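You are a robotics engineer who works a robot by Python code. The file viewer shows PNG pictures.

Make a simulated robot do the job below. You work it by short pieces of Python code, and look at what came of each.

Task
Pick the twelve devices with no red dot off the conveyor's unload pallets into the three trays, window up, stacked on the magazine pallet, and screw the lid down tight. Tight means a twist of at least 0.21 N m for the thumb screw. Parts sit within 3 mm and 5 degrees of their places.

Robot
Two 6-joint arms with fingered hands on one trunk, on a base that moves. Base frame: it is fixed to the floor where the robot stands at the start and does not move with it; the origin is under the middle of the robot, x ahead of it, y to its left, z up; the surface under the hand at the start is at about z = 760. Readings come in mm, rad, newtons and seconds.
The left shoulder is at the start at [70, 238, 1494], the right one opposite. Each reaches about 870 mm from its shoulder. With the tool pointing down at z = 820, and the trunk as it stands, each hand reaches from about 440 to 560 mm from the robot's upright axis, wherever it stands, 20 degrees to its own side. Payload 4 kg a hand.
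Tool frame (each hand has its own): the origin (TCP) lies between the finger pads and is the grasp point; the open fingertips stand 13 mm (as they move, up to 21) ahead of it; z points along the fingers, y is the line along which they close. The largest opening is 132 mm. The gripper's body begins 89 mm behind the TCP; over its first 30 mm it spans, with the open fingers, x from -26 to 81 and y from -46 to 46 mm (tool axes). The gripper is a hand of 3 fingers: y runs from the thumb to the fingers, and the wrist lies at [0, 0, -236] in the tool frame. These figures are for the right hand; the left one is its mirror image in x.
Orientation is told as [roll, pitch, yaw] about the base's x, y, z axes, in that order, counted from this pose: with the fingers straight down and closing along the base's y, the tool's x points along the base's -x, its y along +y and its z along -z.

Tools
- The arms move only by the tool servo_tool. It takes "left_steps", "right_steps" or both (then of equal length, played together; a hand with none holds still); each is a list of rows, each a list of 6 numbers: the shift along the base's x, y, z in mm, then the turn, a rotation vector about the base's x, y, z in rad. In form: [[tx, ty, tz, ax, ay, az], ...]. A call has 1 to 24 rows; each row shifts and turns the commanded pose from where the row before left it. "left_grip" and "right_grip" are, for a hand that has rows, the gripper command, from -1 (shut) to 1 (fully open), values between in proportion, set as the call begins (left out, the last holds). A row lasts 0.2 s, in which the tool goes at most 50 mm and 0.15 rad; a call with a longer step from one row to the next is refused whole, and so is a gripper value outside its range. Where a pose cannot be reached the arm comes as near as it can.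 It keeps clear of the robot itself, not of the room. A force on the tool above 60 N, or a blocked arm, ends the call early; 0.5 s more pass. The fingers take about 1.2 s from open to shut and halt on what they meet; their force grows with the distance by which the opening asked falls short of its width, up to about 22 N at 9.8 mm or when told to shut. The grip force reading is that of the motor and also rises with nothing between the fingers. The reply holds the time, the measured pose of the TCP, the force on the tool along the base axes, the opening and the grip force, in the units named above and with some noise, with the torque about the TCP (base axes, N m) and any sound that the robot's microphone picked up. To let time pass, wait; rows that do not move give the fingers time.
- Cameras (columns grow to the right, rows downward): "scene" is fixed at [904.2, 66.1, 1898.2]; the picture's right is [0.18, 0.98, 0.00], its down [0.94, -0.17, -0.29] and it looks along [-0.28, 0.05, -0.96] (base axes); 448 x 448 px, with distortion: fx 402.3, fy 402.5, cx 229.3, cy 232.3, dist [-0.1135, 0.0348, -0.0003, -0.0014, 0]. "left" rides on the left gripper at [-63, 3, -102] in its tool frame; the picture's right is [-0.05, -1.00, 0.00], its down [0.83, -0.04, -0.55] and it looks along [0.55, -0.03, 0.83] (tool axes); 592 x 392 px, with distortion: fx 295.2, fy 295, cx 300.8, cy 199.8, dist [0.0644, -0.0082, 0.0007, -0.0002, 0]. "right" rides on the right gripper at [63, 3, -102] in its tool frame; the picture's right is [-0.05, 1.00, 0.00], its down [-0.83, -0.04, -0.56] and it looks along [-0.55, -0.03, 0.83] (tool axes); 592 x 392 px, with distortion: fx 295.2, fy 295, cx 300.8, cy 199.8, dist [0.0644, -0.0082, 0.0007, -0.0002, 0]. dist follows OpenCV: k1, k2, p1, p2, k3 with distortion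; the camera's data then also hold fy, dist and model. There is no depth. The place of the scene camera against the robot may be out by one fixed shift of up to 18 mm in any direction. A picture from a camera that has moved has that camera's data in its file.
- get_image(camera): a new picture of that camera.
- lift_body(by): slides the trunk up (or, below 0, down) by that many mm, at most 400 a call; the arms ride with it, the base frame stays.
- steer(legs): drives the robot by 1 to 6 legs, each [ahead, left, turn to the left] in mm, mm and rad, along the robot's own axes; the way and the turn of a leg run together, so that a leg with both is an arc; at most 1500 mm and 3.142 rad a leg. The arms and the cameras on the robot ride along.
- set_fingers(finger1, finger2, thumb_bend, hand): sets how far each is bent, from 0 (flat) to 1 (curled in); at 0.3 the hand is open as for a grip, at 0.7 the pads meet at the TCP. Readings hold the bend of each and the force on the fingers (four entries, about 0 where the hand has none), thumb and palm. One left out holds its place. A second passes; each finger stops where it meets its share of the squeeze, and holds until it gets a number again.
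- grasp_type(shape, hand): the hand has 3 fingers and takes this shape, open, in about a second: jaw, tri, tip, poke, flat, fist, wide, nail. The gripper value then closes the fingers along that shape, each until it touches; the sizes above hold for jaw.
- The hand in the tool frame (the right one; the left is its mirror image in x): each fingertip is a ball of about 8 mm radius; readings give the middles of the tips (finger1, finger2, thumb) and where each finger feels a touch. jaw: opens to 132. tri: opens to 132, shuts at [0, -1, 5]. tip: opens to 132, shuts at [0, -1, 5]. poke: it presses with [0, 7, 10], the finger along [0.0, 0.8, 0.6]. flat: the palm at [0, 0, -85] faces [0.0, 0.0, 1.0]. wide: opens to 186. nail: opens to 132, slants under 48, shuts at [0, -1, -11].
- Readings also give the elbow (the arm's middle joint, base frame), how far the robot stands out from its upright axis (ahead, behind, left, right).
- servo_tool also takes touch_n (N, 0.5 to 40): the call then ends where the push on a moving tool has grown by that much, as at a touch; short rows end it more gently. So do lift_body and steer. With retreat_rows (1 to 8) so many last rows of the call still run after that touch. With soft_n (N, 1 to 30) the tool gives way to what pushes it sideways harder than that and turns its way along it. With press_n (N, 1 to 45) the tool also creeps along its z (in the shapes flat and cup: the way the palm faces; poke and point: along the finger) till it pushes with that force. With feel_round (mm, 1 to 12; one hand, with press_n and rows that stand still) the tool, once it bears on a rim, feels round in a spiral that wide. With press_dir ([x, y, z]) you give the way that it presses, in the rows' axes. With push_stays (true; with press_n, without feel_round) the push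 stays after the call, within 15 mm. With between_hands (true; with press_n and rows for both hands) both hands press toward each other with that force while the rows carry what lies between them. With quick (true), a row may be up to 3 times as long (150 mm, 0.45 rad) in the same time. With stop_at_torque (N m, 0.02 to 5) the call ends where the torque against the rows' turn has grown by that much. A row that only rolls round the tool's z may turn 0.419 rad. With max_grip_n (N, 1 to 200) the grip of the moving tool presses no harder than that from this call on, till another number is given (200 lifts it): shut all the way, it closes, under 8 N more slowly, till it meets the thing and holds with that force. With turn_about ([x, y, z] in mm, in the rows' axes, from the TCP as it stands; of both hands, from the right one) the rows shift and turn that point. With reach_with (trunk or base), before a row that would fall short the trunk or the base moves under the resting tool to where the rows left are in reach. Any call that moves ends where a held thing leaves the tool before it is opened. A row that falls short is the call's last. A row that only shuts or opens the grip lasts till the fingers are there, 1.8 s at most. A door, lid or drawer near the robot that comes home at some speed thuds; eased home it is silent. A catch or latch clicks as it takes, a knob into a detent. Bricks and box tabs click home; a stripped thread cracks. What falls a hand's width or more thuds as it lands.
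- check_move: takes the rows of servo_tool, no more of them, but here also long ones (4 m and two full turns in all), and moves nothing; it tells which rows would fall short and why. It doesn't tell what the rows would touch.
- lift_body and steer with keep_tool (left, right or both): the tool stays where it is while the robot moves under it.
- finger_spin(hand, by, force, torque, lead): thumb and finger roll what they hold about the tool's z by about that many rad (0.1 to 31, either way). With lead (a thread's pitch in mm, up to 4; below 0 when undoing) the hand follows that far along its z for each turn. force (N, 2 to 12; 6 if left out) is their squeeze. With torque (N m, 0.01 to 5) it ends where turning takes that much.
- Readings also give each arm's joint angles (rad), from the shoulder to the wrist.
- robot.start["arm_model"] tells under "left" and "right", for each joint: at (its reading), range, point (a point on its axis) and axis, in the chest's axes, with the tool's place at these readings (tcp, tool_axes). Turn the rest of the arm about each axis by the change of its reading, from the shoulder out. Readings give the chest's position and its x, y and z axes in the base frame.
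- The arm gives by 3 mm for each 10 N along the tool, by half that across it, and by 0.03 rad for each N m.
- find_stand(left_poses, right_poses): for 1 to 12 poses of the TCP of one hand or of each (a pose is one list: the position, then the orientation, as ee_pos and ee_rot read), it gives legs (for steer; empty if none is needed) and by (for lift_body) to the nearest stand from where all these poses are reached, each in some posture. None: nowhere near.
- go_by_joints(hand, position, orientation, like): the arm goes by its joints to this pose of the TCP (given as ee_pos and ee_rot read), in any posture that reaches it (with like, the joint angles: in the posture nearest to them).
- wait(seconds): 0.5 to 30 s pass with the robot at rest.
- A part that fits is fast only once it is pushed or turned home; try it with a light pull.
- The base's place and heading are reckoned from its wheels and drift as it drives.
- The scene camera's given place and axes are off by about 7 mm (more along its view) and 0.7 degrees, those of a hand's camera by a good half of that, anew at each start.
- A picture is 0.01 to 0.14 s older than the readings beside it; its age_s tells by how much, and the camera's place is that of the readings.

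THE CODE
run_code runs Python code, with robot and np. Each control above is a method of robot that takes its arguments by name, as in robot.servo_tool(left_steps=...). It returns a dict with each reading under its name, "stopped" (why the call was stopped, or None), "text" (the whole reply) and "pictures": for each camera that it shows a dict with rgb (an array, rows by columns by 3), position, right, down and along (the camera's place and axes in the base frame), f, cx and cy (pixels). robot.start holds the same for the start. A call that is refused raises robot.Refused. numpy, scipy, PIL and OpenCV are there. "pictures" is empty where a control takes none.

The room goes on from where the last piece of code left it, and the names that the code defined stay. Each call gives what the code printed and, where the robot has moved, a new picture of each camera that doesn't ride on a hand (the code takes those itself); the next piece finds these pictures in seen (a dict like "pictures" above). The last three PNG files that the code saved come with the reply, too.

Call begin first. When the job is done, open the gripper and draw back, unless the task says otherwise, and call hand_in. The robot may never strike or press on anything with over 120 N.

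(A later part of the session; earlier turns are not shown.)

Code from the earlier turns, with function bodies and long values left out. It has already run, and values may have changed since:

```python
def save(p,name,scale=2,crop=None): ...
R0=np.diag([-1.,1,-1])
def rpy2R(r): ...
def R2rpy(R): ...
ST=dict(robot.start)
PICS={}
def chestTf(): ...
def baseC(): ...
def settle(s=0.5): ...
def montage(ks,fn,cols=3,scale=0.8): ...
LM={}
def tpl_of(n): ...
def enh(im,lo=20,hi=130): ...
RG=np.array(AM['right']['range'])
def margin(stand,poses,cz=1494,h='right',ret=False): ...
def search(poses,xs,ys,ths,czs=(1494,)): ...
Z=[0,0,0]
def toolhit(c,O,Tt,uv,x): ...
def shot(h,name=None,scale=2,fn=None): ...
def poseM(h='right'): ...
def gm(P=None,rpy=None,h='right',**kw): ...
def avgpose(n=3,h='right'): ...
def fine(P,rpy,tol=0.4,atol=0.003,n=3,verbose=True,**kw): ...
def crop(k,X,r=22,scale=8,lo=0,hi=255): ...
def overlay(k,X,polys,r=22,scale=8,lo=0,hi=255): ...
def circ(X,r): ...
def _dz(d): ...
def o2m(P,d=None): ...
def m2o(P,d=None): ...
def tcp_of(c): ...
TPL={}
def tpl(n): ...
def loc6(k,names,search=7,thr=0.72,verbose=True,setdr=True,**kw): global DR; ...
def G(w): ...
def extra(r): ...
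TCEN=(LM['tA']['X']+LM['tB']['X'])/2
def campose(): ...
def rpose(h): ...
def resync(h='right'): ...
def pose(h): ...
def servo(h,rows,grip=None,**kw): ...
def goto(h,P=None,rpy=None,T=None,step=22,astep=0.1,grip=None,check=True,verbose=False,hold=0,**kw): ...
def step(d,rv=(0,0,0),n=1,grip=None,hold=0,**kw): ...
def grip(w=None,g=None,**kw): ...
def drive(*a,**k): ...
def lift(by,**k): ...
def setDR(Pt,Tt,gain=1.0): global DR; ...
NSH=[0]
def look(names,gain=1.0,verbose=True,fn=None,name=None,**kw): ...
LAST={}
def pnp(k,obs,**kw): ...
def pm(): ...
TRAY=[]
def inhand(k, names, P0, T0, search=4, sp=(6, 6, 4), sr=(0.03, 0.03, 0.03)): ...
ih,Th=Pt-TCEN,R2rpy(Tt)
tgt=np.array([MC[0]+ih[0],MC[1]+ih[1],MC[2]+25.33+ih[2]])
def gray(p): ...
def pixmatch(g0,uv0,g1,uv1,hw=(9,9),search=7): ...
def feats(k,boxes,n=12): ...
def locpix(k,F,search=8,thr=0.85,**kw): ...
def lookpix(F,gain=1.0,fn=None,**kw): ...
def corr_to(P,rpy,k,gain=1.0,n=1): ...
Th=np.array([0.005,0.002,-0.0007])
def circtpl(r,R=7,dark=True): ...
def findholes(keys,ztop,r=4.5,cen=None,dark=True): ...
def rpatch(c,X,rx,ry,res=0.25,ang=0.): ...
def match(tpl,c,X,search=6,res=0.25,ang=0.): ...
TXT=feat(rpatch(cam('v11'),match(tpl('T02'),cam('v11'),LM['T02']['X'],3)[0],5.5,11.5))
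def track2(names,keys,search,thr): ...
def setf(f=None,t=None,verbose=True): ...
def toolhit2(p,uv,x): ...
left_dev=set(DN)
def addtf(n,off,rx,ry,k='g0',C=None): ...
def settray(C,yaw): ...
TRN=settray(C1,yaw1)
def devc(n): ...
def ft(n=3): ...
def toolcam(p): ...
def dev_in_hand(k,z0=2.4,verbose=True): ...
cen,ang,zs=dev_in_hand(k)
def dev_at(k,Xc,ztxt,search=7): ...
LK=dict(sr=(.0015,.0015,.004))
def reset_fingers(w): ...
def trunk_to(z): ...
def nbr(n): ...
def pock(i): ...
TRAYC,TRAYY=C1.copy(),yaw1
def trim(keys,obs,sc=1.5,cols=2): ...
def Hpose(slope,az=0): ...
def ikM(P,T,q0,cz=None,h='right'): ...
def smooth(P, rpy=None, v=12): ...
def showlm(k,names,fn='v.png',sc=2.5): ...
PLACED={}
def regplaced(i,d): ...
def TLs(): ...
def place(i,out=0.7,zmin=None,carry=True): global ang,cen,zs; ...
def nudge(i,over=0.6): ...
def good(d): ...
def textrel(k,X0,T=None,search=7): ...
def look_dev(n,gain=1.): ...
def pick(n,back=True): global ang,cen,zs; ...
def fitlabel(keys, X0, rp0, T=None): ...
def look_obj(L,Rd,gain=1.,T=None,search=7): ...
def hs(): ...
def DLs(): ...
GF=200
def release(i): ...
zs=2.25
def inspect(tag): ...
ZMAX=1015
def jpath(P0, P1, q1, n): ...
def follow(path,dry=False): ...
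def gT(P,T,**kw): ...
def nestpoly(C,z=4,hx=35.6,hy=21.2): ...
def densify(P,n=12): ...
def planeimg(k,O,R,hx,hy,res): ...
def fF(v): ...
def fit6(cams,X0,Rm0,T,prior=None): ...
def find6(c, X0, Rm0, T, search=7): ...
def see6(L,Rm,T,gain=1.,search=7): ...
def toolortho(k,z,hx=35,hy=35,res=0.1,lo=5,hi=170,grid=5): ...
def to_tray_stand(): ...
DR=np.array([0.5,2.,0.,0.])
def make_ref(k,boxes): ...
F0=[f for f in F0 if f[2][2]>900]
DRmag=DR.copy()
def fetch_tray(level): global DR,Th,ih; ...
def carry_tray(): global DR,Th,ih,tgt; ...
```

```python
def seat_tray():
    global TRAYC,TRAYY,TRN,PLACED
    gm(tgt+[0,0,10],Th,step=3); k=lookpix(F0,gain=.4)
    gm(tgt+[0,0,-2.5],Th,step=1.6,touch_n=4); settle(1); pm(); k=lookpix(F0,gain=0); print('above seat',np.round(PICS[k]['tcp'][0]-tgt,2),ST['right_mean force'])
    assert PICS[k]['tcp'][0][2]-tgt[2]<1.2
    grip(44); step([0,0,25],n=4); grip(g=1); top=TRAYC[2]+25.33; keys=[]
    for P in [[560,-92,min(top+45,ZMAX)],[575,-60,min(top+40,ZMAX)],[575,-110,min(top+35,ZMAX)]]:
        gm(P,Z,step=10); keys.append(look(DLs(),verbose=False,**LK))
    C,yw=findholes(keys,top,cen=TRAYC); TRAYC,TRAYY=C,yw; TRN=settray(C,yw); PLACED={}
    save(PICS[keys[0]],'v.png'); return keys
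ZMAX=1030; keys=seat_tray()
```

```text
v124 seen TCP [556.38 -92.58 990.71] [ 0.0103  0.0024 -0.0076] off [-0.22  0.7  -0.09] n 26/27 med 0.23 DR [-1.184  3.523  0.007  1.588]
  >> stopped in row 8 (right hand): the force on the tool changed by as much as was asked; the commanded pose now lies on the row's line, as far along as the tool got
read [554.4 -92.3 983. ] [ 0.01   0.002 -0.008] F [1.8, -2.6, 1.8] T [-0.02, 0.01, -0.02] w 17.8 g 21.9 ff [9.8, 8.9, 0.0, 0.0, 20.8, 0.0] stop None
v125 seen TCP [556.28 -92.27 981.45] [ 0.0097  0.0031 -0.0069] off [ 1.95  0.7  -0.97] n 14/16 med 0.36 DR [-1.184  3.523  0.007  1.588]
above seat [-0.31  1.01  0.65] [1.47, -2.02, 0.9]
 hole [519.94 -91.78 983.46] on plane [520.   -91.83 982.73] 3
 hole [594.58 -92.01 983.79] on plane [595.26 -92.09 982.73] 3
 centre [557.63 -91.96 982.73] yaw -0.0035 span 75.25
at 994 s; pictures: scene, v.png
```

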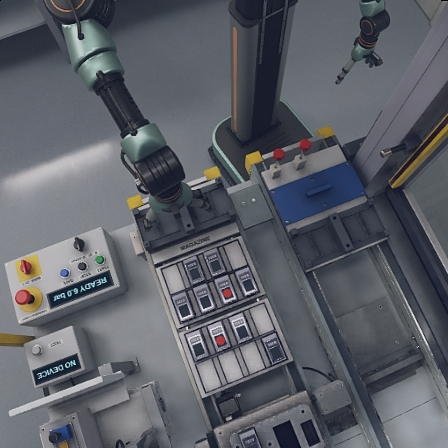

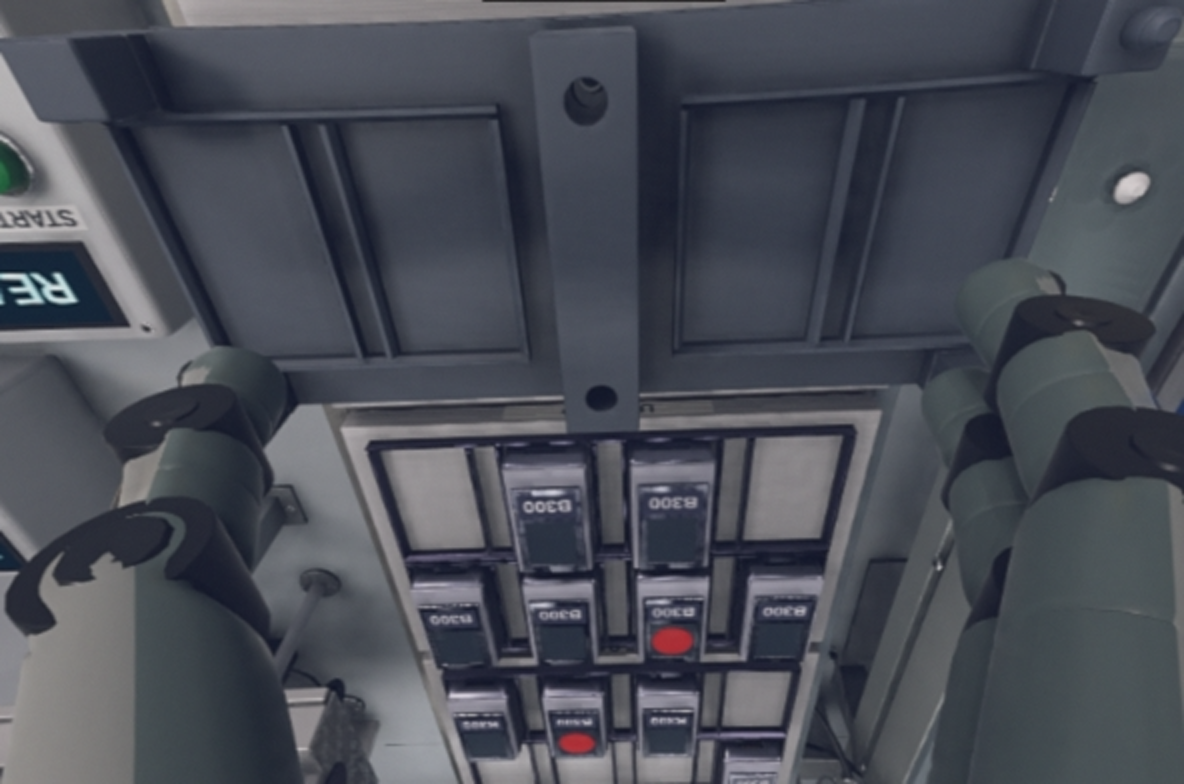

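```python
gm([580,-100,1028],Z,step=10); grip(g=1)
drive(-60,385,0.2); 
c,A=chestTf(); goto('right',c+A@np.array([420,-400,1030-c[2]]),T=A@rpy2R([0,0,-0.2]))
drive(-60,195,0.2); pm()
gm([430,-92,975],[0,-0.35,0]); settle(); shot('right','side2'); save(enh(PICS['side2']['rgb'],10,150),'v.png',2.6)
```

```text
base C [-5.62130e+01  3.86326e+02  2.06000e-01] front 213 stopped None
base C [-59.814 192.247   0.207] front 209 stopped None
read [ 433.9 -107.3 1027.4] [0.004 0.001 0.011] F [-0.4, 0.0, 0.3] T [0.0, -0.01, -0.01] w 131.5 g 0.1 ff [0.0, 0.0, 0.0, 0.0, 0.1, 0.0] stop None
at 1005 s; pictures: scene, v.png
```

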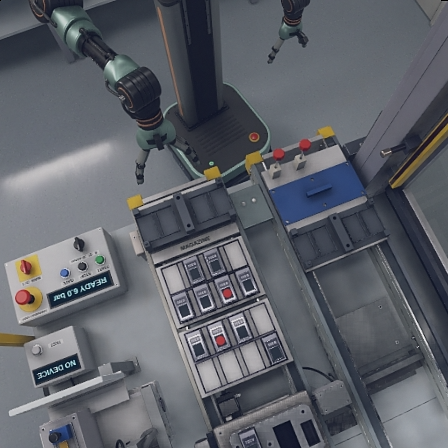

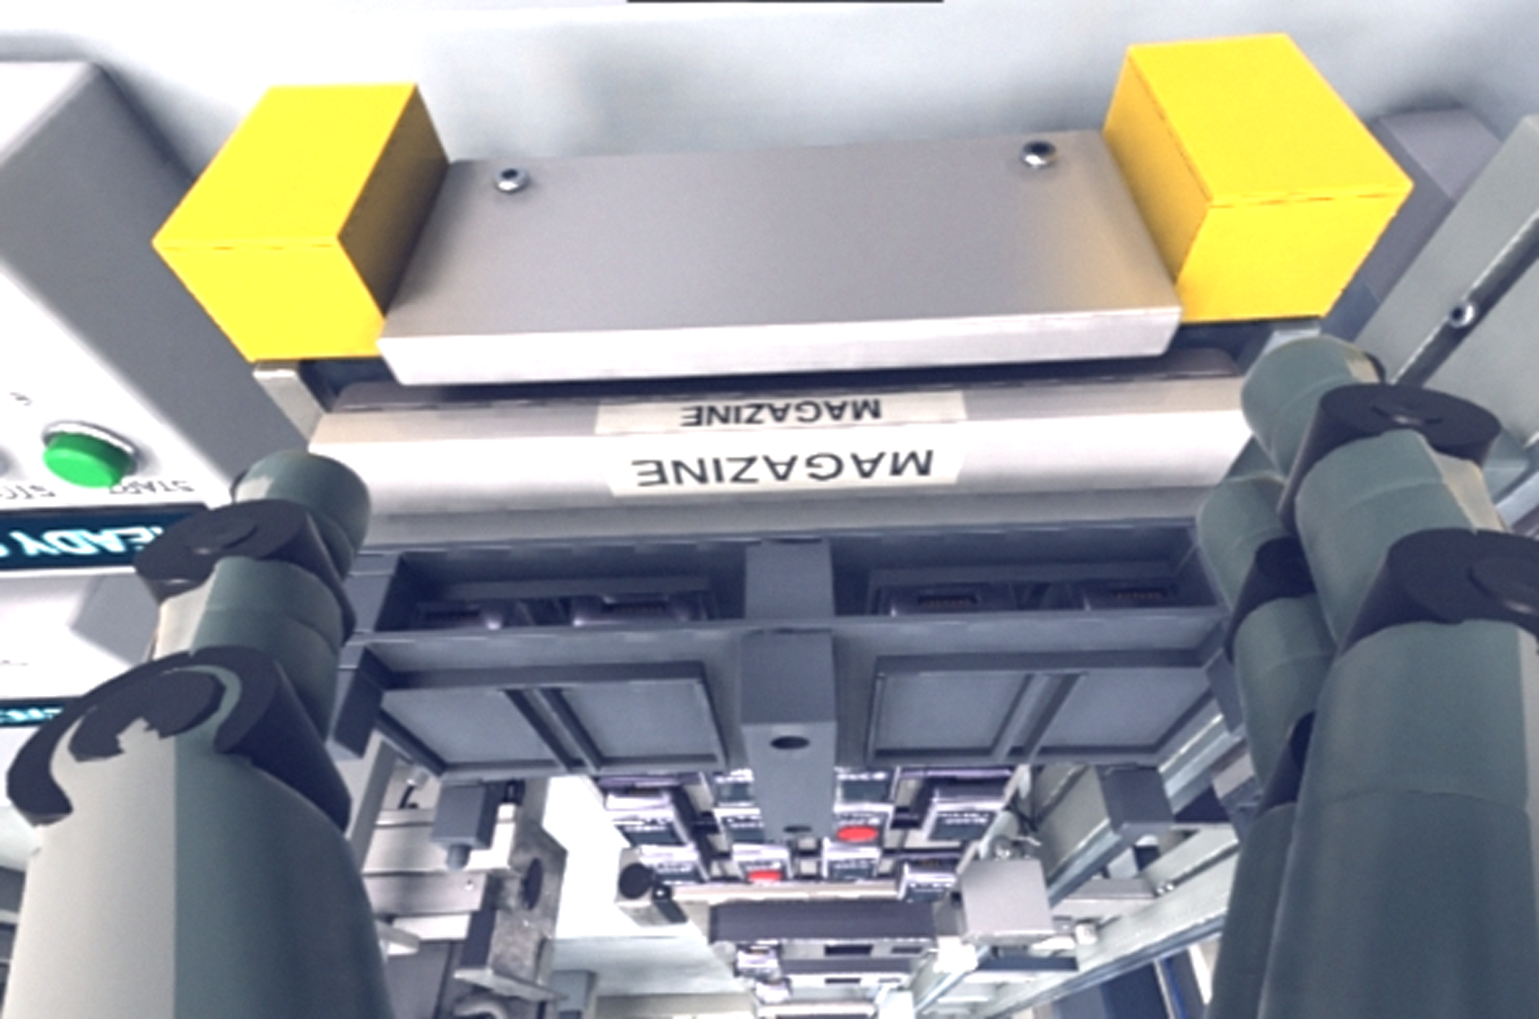

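```python
import inspect as _insp, types
names=[k for k,v in globals().items() if isinstance(v,types.FunctionType) and v.__module__ in (None,'__main__',globals().get('__name__'))]
print(names)
print(pm(),baseC(),DR,left_dev)
```

```text
['save', 'rpy2R', 'R2rpy', 'K', 'CR', 'ray', 'unp', 'proj', 'tri', 'upd', 'pose', 'brief', 'shot', 'fk', 'ik', 'S', 'ortho', 'fkj', 'ikc', 'Rz', 'rows_to', 'chestTf', 'CRo', 'pathcheck', 'goto', 'toC', 'toW', 'baseC', 'front', 'drive', 'shoulderC', 'TC', 'poseC', 'gc', 'settle', 'montage', 'o2m', 'm2o', 'cam', 'fproj', 'patch', 'feat', 'match', 'MM', 'seed', 'addlm', 'inimg', 'track', 'BA', 'toolpts', 'draw', 'ball', 'big', 'tpl_of', 'localize', 'MMk', 'trik', 'recenter', 'enh', 'gridon', 'orth', 'margin', 'search', 'toolhit', 'poseM', 'gm', 'avgpose', 'fine', 'pm', 'crop', 'overlay', 'circ', '_dz', 'tcp_of', 'tpl', 'pnp', 'loc6', 'G', 'extra', 'grip', 'step', 'campose', 'rpose', 'resync', 'servo', '_drive', 'lift', 'setDR', 'look', '_pnp', 'inhand', 'gray', 'pixmatch', 'feats', 'locpix', 'lookpix', 'corr_to', 'circtpl', 'findholes', 'rpatch', 'track2', 'setf', 'toolhit2', 'addtf', 'settray', 'devc', 'ft', 'toolcam', 'dev_in_hand', 'dev_at', 'DLs', 'reset_fingers', 'trunk_to', 'nbr', 'pick', 'pock', 'place', 'release', 'nudge', 'trim', 'Hpose', 'ikM', 'smooth', 'showlm', 'regplaced', 'TLs', 'good', 'textrel', 'look_dev', 'fitlabel', 'look_obj', 'hs', 'inspect', 'jpath', 'follow', 'gT', 'nestpoly', 'densify', 'planeimg', 'fF', 'fit6', 'find6', 'see6', 'toolortho', 'to_tray_stand', 'make_ref', 'fetch_tray', 'carry_tray', 'seat_tray']
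read [431.7 -88.1 975.5] [-0.001 -0.353  0.004] F [0.6, -0.4, -0.8] T [0.0, 0.03, -0.01] w 131.5 g 0.0 ff [0.0, 0.1, 0.0, 0.1, 0.0, 0.1] stop None
None [-59.89322903 192.36374689   0.207     ] [ 0.49261158  7.20557868  0.01083081 -0.87106763] {'D01', 'D13', 'D12', 'D21', 'D11', 'D22', 'D02', 'D33', 'D20', 'D10'}
at 1005 s; pictures: none, as the robot has not moved
```

```python
gm([425,-92,1032],Z,step=12)
def carry_pose(z=1032):
    c,A=chestTf(); P=c+A@np.array([400,-400,0]); P[2]=z
    return goto('right',P,T=A@rpy2R([0,0,-0.75]))
carry_pose(); pm()
drive(-60,-60,0.2); drive(-60,-60,0.75); drive(85,-60,0.75); drive(120,-61,0.746,touch_n=10); pm()
DR=np.array([1,2,0,0.]); 
k=look(TRN+DLs(),search=12,fn='v.png',**LK); print(LAST)
```

```text
resync [-0.7  4.7  1.5]
read [ 416.4 -107.3 1032.6] [-0.003 -0.002 -0.536] F [0.0, 0.1, 0.4] T [0.0, 0.04, 0.03] w 131.5 g 0.0 ff [0.0, 0.1, 0.1, 0.0, 0.0, 0.0] stop None
base C [-63.71  -56.277   0.203] front 205 stopped None
base C [-62.038 -60.779   0.744] front 240 stopped None
base C [ 83.844 -62.345   0.751] front 385 stopped None
base C [126.901 -56.759   0.749] front 428 stopped None
read [ 691.8  -66.6 1032. ] [-0.001  0.003  0.007] F [-1.1, -0.2, 0.6] T [0.01, -0.01, -0.01] w 131.5 g 0.1 ff [0.1, 0.0, 0.1, 0.0, 0.0, 0.1] stop None
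v129 seen TCP [ 691.42  -69.48 1033.71] [-0.0037  0.0011  0.0044] off [1.48 3.16 0.01] n 6/8 med 0.15 DR [2.004 4.586 0.006 0.008]
{'n': '6/8', 'med': 0.15, 'names': ['D01', 'D10', 'D13', 'D20', 'D21', 'D22']}
at 1016 s; pictures: scene, v.png
```

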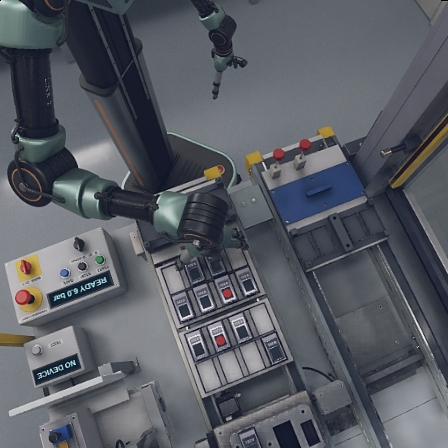

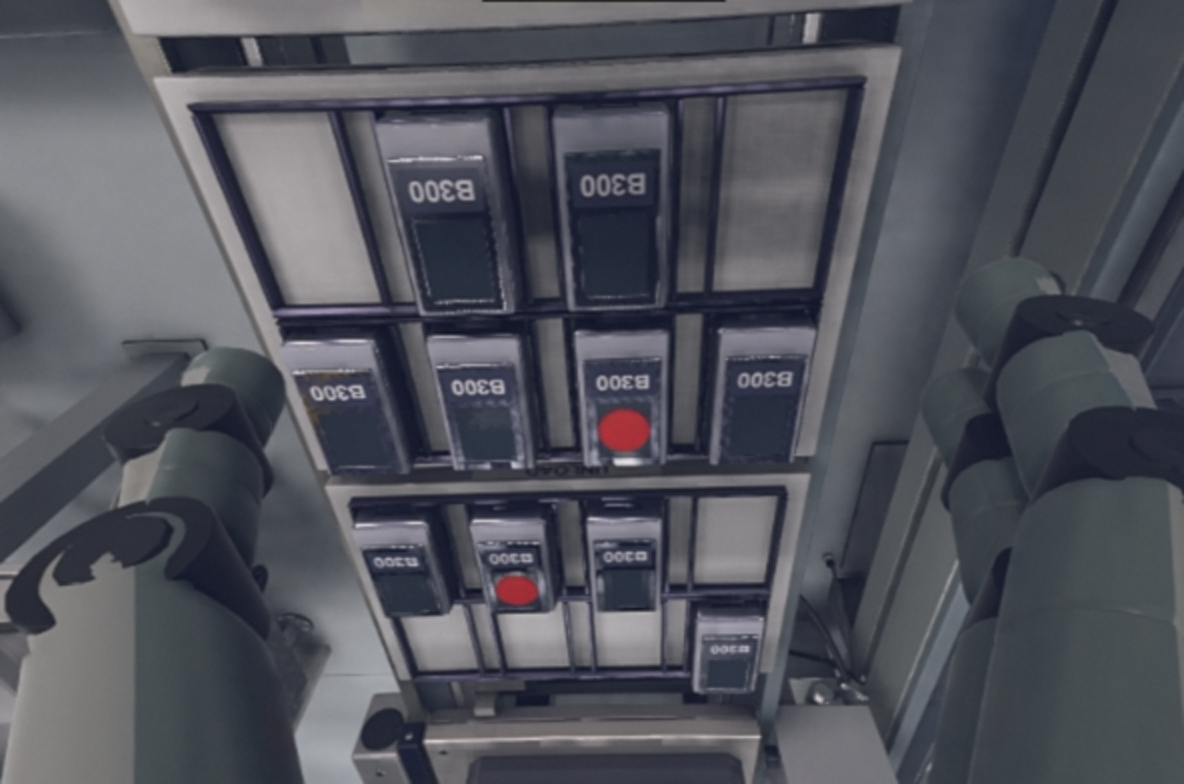

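```python
q0=np.array(ST['right_joints']) if 'right_joints' in ST else None
print([k for k in ST if 'joint' in k])
for i in range(4):
    PC=pock(i)
    print(i,[ikM([PC[0],PC[1],z],rpy2R(Z),q0)[:2] for z in (1014,985)])
for n in ['D33','D22','D20']:
    X=devc(n); print(n,[ikM([X[0],X[1],z],rpy2R(Z),q0,1353)[:2] for z in (975,938)])
```

```text
['left_joint angles', 'right_joint angles', "left joints allow a turn about the tool's z of", "right joints allow a turn about the tool's z of"]
Traceback (most recent call last):
  File "code98", line 5, in <module>
    print(i,[ikM([PC[0],PC[1],z],rpy2R(Z),q0)[:2] for z in (1014,985)])
             ~~~^^^^^^^^^^^^^^^^^^^^^^^^^^^^^
  File "code57", line 15, in ikM
    q,n,pts=ikc(h,A.T@(toW(m2o(P))-c),A.T@Rz(ANG-DR[2])@T,q0,60); return np.round(q,2),round(n,1),np.round(toC(pts@A.T+c)[[2,4]])
            ~~~^^^^^^^^^^^^^^^^^^^^^^^^^^^^^^^^^^^^^^^^^^^^^^^^^
  File "code8", line 17, in ikc
    p,t,J,pts=fkj(h,q); e=np.r_[P-p,300*cv2.Rodrigues(T@t.T)[0].ravel()]
              ~~~^^^^^
  File "code8", line 6, in fkj
    pts.append(Rm@p+t); axs.append(Rm@a); th=q[i]-m['at'][i]
                                             ~^^^
IndexError: too many indices for array: array is 0-dimensional, but 1 were indexed
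at 1016 s; pictures: none, as the robot has not moved
```

```python
def qn(): return np.array(ST['right_joint angles'])
q0=qn()
for i in range(4):
    PC=pock(i)
    print(i,[ikM([PC[0],PC[1],z],rpy2R(Z),q0)[:2] for z in (1014,985)])
for n in ['D33','D22','D20']:
    X=devc(n); print(n,[ikM([X[0],X[1],z],rpy2R(Z),q0,1353)[:2] for z in (975,938)])
print(RG)
```

```text
0 [(array([-0.91,  1.4 ,  0.  ,  2.25,  0.85, -0.99, -0.02]), np.float64(17.5)), (array([-0.82,  1.13,  0.  ,  2.17,  0.76, -1.12, -0.22]), np.float64(0.0))]
1 [(array([-0.59,  0.88,  0.  ,  2.24,  0.7 , -1.46, -0.32]), np.float64(0.0)), (array([-0.57,  0.73,  0.  ,  2.16,  0.6 , -1.47, -0.44]), np.float64(0.0))]
2 [(array([-0.28,  0.3 ,  0.  ,  2.15,  0.3 , -1.85, -0.65]), np.float64(0.0)), (array([-0.29,  0.27,  0.  ,  2.07,  0.26, -1.76, -0.69]), np.float64(0.0))]
3 [(array([-0.16,  0.07,  0.  ,  2.06,  0.08, -1.91, -0.78]), np.float64(0.0)), (array([-0.17,  0.07,  0.  ,  1.99,  0.07, -1.81, -0.79]), np.float64(0.0))]
D33 [(array([ 1.03,  0.47,  0.  ,  0.52,  0.24, -1.6 , -1.22]), np.float64(0.0)), (array([ 1.15,  0.45,  0.  ,  0.19,  0.18, -1.38, -1.27]), np.float64(0.4))]
D22 [(array([ 0.53,  0.65,  0.  ,  1.26,  0.57, -1.85, -1.01]), np.float64(0.0)), (array([ 0.51,  0.61,  0.  ,  1.19,  0.54, -1.76, -1.04]), np.float64(0.0))]
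D20 [(array([ 0.28,  0.96,  0.  ,  1.34,  0.92, -1.71, -1.01]), np.float64(0.0)), (array([ 0.27,  0.9 ,  0.  ,  1.28,  0.86, -1.65, -1.05]), np.float64(0.0))]
[[-1.15192  2.96706]
 [-0.40143  2.56563]
 [ 0.       0.     ]
 [ 0.03491  2.51327]
 [-2.86234  2.86234]
 [-2.00713  2.00713]
 [-3.00197  3.00197]]
at 1016 s; pictures: none, as the robot has not moved
```

```python
print(GF, ikM([927,-12,938],rpy2R(Z),qn(),1335))
gm([780,-92,995],Z); trunk_to(1340)
pick('D33',back=False); save(PICS['ih'],'v.png'); pm()
```

```text
200 (array([ 1.05,  0.46,  0.  ,  0.42,  0.22, -1.52, -1.24]), np.float64(0.0), array([[ 626., -113., 1219.],
       [ 925.,  -19., 1174.]]))
D33 nbrs False False yaw 0.012 ncc 0.98 w 39.9
  >> stopped in row 4 (right hand): the force on the tool changed by as much as was asked; the commanded pose now lies on the row's line, as far along as the tool got
  down at [-0.09 -1.29  3.43] F [-0.19, 0.23, 1.34] ff [0.0, 0.1, 0.0, 0.0, 1.5, 0.0]
  >> stopped in row 2 (right hand): the force on the tool changed by as much as was asked; the commanded pose now lies on the row's line, as far along as the tool got
  again [ 0.71 -1.19  3.3 ] F [0.25, 0.37, 1.59] ff [0.0, 0.1, 0.0, 0.0, 1.7, 0.0]
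Traceback (most recent call last):
  File "code100", line 3, in <module>
    pick('D33',back=False); save(PICS['ih'],'v.png'); pm()
    ~~~~^^^^^^^^^^^^^^^^^^
  File "code63", line 30, in pick
    assert Pt[2]-zg<1.6
           ^^^^^^^^^^^^
AssertionError
at 1036 s; pictures: scene
```

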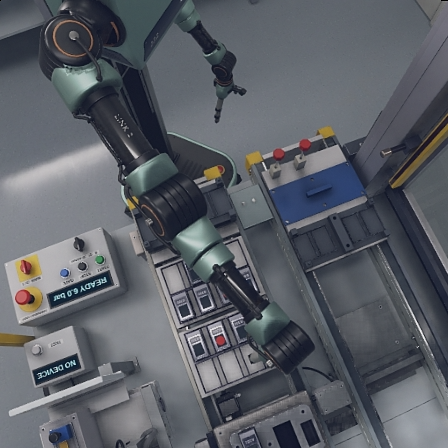

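```python
k='v%d'%NSH[0]; save(PICS[k],'v.png',2); print(hs(), ST.get('right_touch'), poseM(), devc('D33'))
print(ST['text'][-1500:])
```

```text
(40.4, [0.0, 0.1, 1.7], [[11.8, 28.0, 4.7], [-12.7, 29.3, 4.4], [-0.2, -29.6, 3.9]]) [None, None, [0.9, -32.4, 14.3]] (array([928.36513801, -13.31839638, 940.9838381 ]), array([-0.007     , -0.003     , -0.00560714])) [927.2 -12.2 941.4]
time_s: 1036.0
left_ee_pos: [-18.0, 214.4, 534.8]
left_ee_rot: [0.001, 0.008, 0.94]
left_ft_force: [-0.5, 1.6, -0.5]
left_mean force: [-0.47, -0.12, -0.37]
left_torque: [0.0, -0.02, 0.01]
left_width: 132.0
left_grip_force: 0.0
left_shape: jaw
left_bend: [0.3, 0.3, 0.3]
left_finger forces: [0.0, 0.0, 0.1, 0.0, 0.0, 0.0]
left_fingertips: [[-11.8, 74.1, 5.6], [12.7, 74.0, 4.7], [0.5, -74.9, 4.2]]
left_joint angles: [-0.476, 0.059, 0.0, 1.11, 0.089, -0.642, 1.525]
left_elbow: [-105.9, 76.9, 1041.1]
right_ee_pos: [915.7, 157.3, 942.2]
right_ee_rot: [-0.007, -0.003, 0.18]
right_ft_force: [0.1, -0.9, 1.5]
right_mean force: [0.25, 0.37, 1.59]
right_torque: [-0.04, -0.02, -0.02]
right_width: 40.4
right_grip_force: 0.0
right_shape: jaw
right_bend: [0.58, 0.57, 0.58]
right_finger forces: [0.0, 0.1, 0.0, 0.0, 1.7, 0.0]
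right_fingertips: [[11.8, 28.0, 4.7], [-12.7, 29.3, 4.4], [-0.2, -29.6, 3.9]]
right_touch: [-, -, [0.9, -32.4, 14.3]]
right_joint angles: [1.028, 0.473, 0.0, 0.463, 0.232, -1.538, -1.234]
right_elbow: [634.5, 8.0, 1217.6]
trunk travel left (down, up): [-786.0, 154.0]
robot x, y, heading: [133.7, -32.2, 0.942]
stands out: [675.0, 266.0, 350.0, 578.0]
chest position: [133.1, -31.7, 1339.4]
chest axes: [[0.5906, 0.807, -0.0016], [-0.807, 0.5906, 0.0005], [0.0013, 0.001, 1.0]]
at 1036 s; pictures: v.png
```

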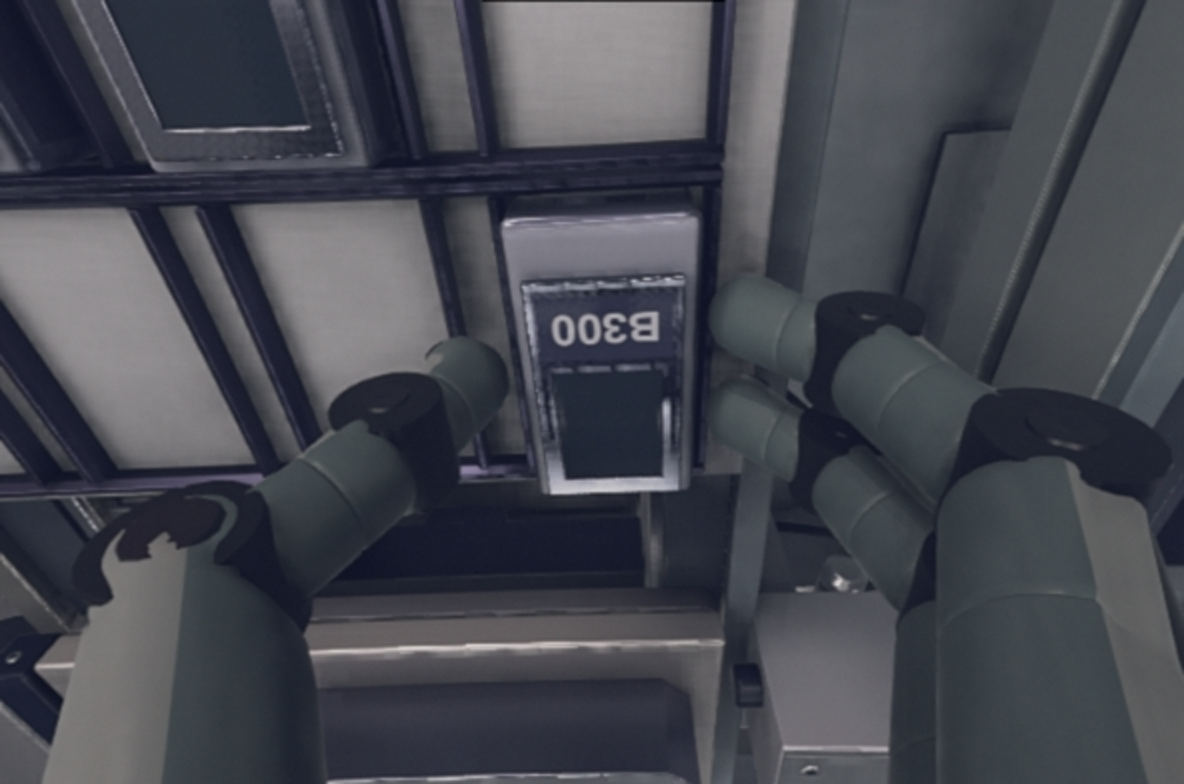

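```python
step([0,0,12],n=3); gm([905,-30,985],Z,step=12); grip(80); 
ks=[]
for P in [[905,-30,985],[900,-70,985],[870,-40,990]]:
    gm(P,Z,step=12); ks.append(look([n for n in DLs() if n!='D33'],search=6,**LK)); print(dev_at(ks[-1],devc('D33'),941.4))
montage(ks,'m.png',cols=2,scale=1.4)
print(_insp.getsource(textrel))
```

```text
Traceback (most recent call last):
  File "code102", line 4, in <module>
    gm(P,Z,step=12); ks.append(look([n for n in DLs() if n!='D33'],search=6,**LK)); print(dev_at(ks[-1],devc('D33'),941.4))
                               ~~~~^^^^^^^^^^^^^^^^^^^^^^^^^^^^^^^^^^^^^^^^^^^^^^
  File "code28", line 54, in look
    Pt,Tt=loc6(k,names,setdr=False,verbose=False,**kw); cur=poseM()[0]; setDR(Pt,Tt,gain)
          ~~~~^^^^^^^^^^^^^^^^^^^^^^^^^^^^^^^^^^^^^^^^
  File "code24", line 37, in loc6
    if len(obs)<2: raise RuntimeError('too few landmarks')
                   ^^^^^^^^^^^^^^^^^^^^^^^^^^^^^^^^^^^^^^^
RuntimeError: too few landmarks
at 1040 s; pictures: scene
```

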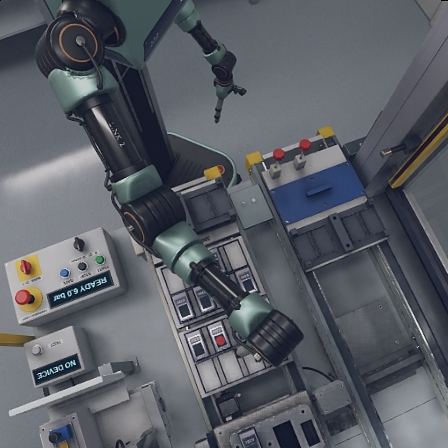

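```python
grip(g=1); ks=[]
for P in [[865,-60,985],[850,-85,995],[835,-50,980]]:
    gm(P,Z,step=12); ks.append(look([n for n in DLs() if n!='D33'],search=6,**LK)); print(LAST['names'],dev_at(ks[-1],devc('D33'),941.4))
montage(ks,'m.png',cols=2,scale=1.4)
```

```text
v136 seen TCP [864.5  -61.1  984.87] [0.004  0.0004 0.0078] off [-0.5  -1.1  -0.13] n 3/3 med 0.21 DR [-1.208  2.698  0.014 -1.241]
['D20', 'D21', 'D22'] {'off': [-0.2, -0.43], 'yaw': 0.017, 'dz': 0.5, 'ncc': 0.98}
v137 seen TCP [850.66 -83.83 995.74] [0.0059 0.0004 0.0016] off [0.66 1.17 0.74] n 3/3 med 0.17 DR [-0.688  3.481  0.016 -0.502]
['D20', 'D21', 'D22'] {'off': [-0.14, -0.14], 'yaw': 0.019, 'dz': 0.9, 'ncc': 0.97}
v138 seen TCP [835.5  -47.71 980.92] [0.0054 0.0008 0.0019] off [0.5  2.29 0.92] n 4/4 med 0.34 DR [-0.283  5.332  0.018  0.417]
['D20', 'D21', 'D22', 'R2'] {'off': [-0.13, -0.38], 'yaw': 0.009, 'dz': -0.1, 'ncc': 0.93}
at 1046 s; pictures: scene, m.png
```

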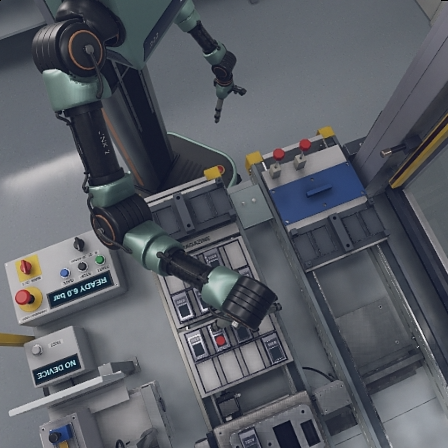

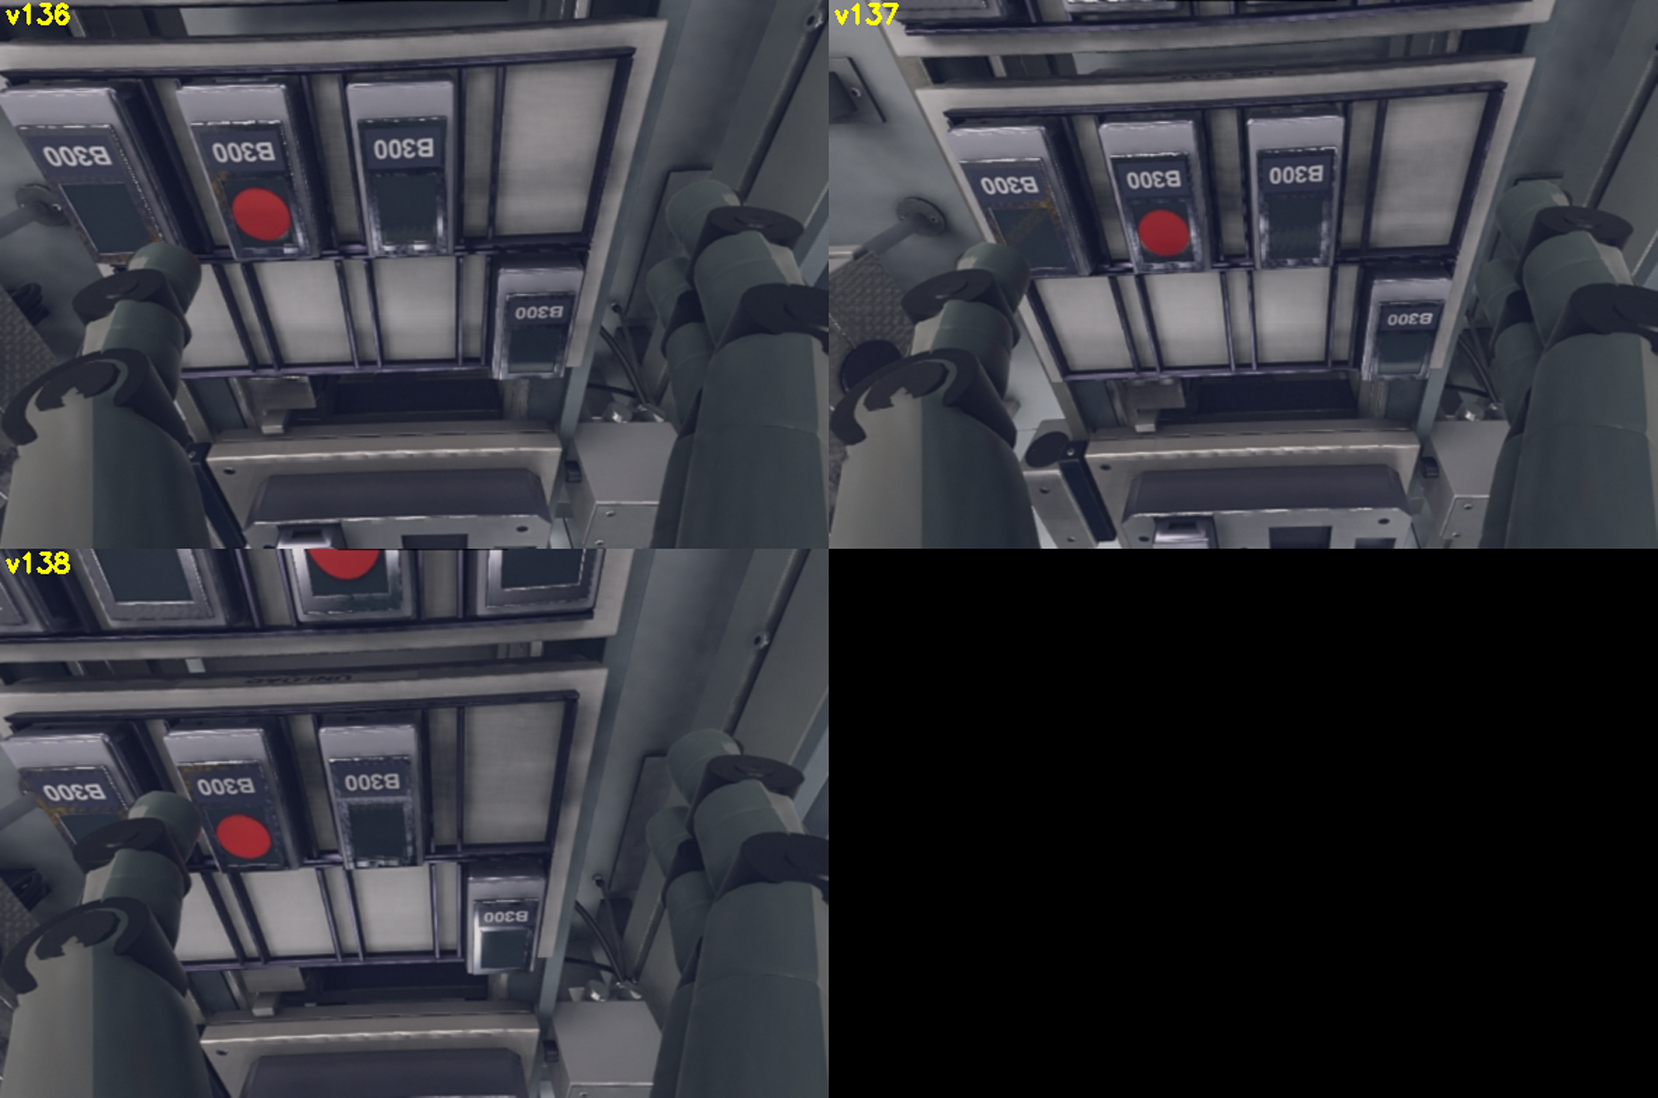

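```python
src=_insp.getsource(pick).replace("def pick(n,back=True):","def pick(n,back=True,dy_=None,w_=None):").replace("    far_=X[0]>800;","    dy=dy if dy_ is None else dy_; w=w if w_ is None else w_\n    far_=X[0]>800;")
SRC={'pick':src}; exec(src)
pick('D33',back=False,dy_=0.5,w_=37); save(PICS['ih'],'v.png'); pm()
```

```text
D33 nbrs False False yaw 0.018 ncc 0.98 w 35.6
  down at [-0.58 -0.29  0.97] F [0.19, -0.12, 0.77] ff [0.1, 0.0, 0.1, 0.0, 1.1, 0.1]
  again [-0.85 -0.2   0.5 ] F [-0.04, -0.15, 1.66] ff [0.1, 0.1, 0.0, 0.0, 2.2, 0.0]
  grip w 32.5 ff [6.1, 5.9, 0.1, 0.0, 11.0, 0.0] [[10.9, 17.2, 6.6], [-11.6, 17.6, 7.0], [0.3, -18.6, 5.3]] F [0.03, 0.59, 2.6]
  in hand: centre [0.89 0.69 2.93] yaw 0.0208 z by scale 3.0 ncc 0.961
read [925.7 -11.  969.5] [ 0.003  0.    -0.001] F [-1.3, -0.2, -0.6] T [-0.01, -0.02, -0.01] w 31.7 g 22.0 ff [9.7, 10.5, 0.1, 0.0, 20.3, 0.0] stop None
at 1066 s; pictures: scene, v.png
```

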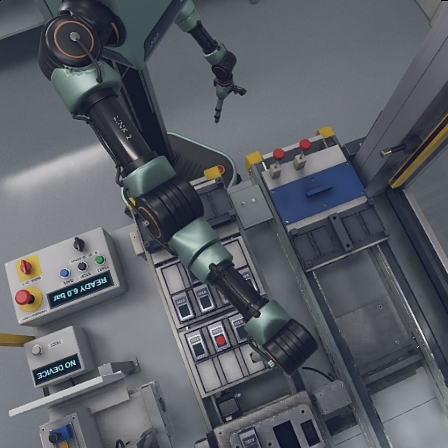

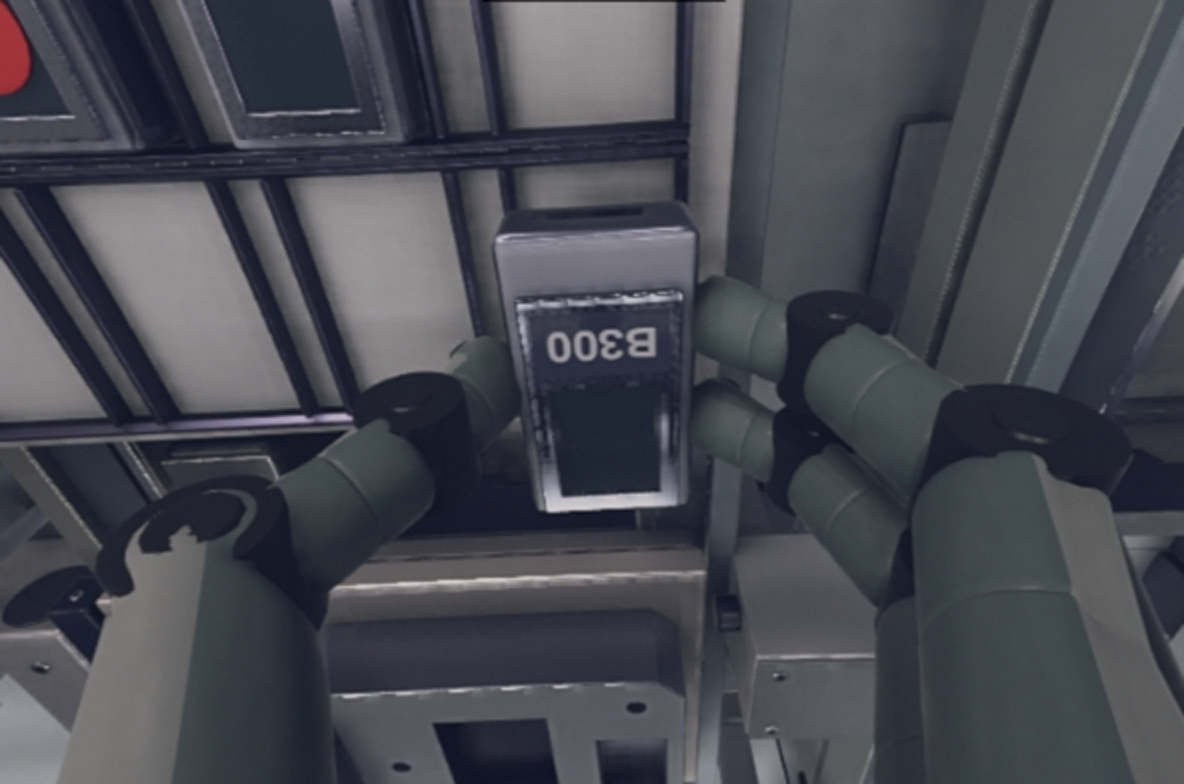

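```python
smooth([780,-92,972],Z); trunk_to(1494); print(ST['right_width']); assert ST['right_width']>29
k=place(2); save(PICS[k],'v.png'); pm()
```

```text
31.7
  in hand: centre [1.08 0.4  3.  ] yaw 0.0179 z by scale 3.0 ncc 0.973
  >> stopped in row 4 (right hand): the force on the tool changed by as much as was asked; the commanded pose now lies on the row's line, as far along as the tool got
  pocket 2 device off [-0.44  0.09] above seat 11.2 F [-0.36, 1.23, 0.04] ff [10.5, 10.5, 0.1, 0.0, 22.2, 0.1] 8/11
read [555.  -50.2 989.8] [ 0.001  0.001 -0.023] F [-0.1, 1.0, -0.4] T [-0.01, -0.01, 0.02] w 31.7 g 22.4 ff [10.5, 10.5, 0.1, 0.0, 22.2, 0.1] stop None
at 1087 s; pictures: scene, v.png
```

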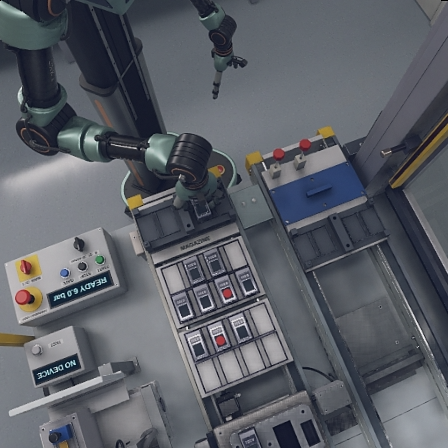

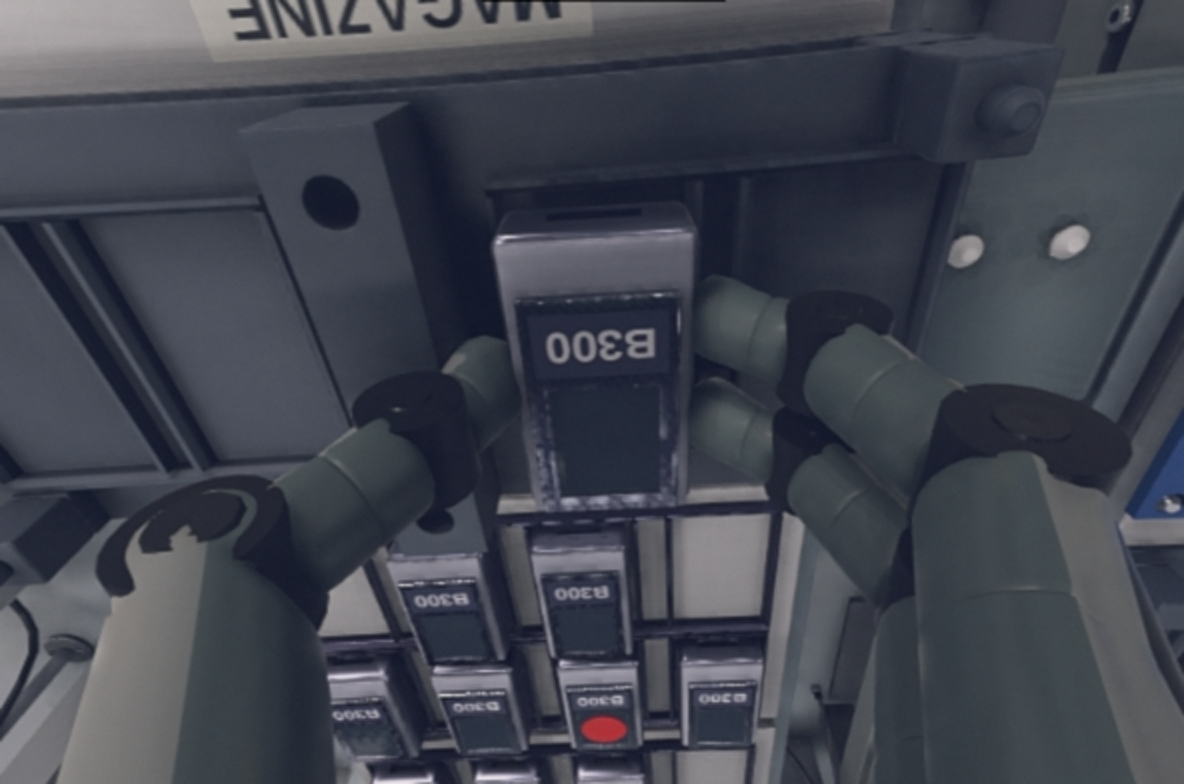

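```python
k=place(2,carry=False); pm()
Pt=PICS[k]['tcp'][0]; h=Pt[2]-(TRAYC[2]-1.6-zs); print(h)
if h<9.5:
    d=release(2)
```

```text
in hand: centre [1.07 0.46 3.  ] yaw 0.018 z by scale 3.1 ncc 0.973
  >> stopped in row 4 (right hand): the force on the tool changed by as much as was asked; the commanded pose now lies on the row's line, as far along as the tool got
  pocket 2 device off [0.61 0.35] above seat 10.6 F [-0.17, 1.01, -0.15] ff [10.6, 10.6, 0.0, 0.1, 22.8, 0.0] 7/11
read [558.1 -48.7 988.6] [-0.001  0.002 -0.019] F [0.3, 1.1, 0.1] T [0.0, -0.02, -0.02] w 31.4 g 22.0 ff [10.6, 10.6, 0.0, 0.1, 22.8, 0.0] stop None
10.591263285893774
at 1090 s; pictures: scene
```

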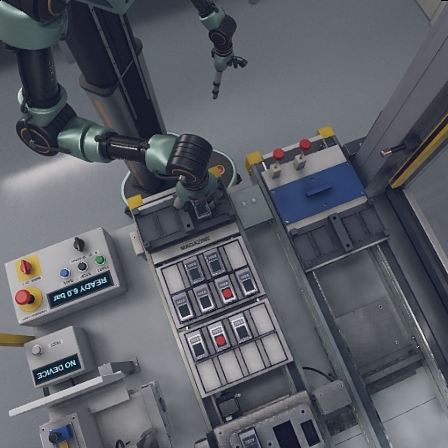

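```python
step([0,0.4,-2],n=2,touch_n=3); k=look(TLs(),gain=.3,verbose=False,**LK); Pt=PICS[k]['tcp'][0]; print(Pt[2]-(TRAYC[2]-1.6-zs),Pt[:2]+cen[:2]-pock(2)[:2]); pm()
d=release(2)
```

```text
8.624417348068164 [0.40755408 1.51226306]
read [558.6 -47.  985.2] [-0.001  0.002 -0.019] F [-0.6, 0.6, -0.4] T [-0.01, 0.02, -0.01] w 31.7 g 21.9 ff [10.1, 10.6, 0.0, 0.0, 21.3, 0.0] stop None
  opened (38.1, [0.0, 0.0, 3.3]) [-0.16, 2.11, 1.36]
  placed {'off': [0.71, 0.8], 'yaw': -0.071, 'dz': 0.1, 'ncc': 0.98} 8/14
at 1097 s; pictures: scene, v0.png
```

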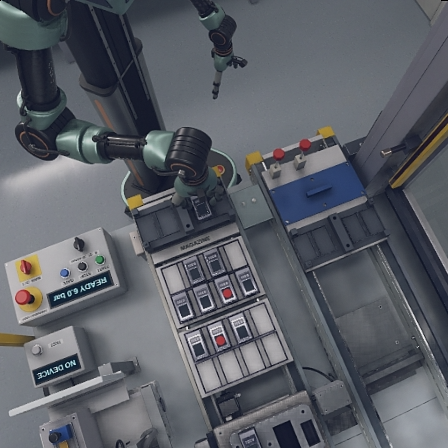

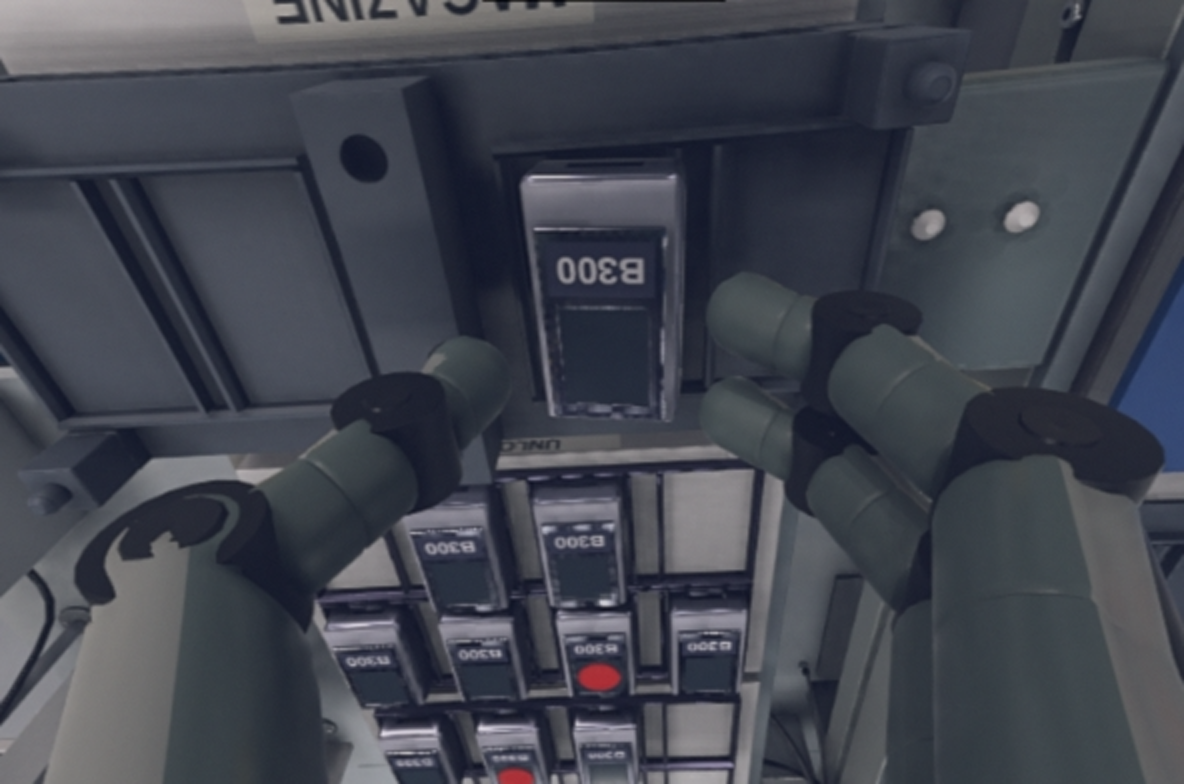

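```python
d=nudge(2); print(good(d))
```

```text
tips [[11.4, 35.4, 6.2], [-12.7, 35.4, 4.5], [0.2, 27.8, -37.0]]
read [558.1 -57.3 982.8] [ 0.001 -0.004 -0.002] F [0.2, 0.0, 0.6] T [-0.03, 0.02, -0.03] w 28.9 g 0.2 ff [0.1, 0.0, 0.0, 0.0, 0.0, 0.0] stop None
  nudged {'off': [-0.33, -0.18], 'yaw': 0.002, 'dz': -0.8, 'ncc': 0.98}
True
at 1110 s; pictures: scene, v.png
```

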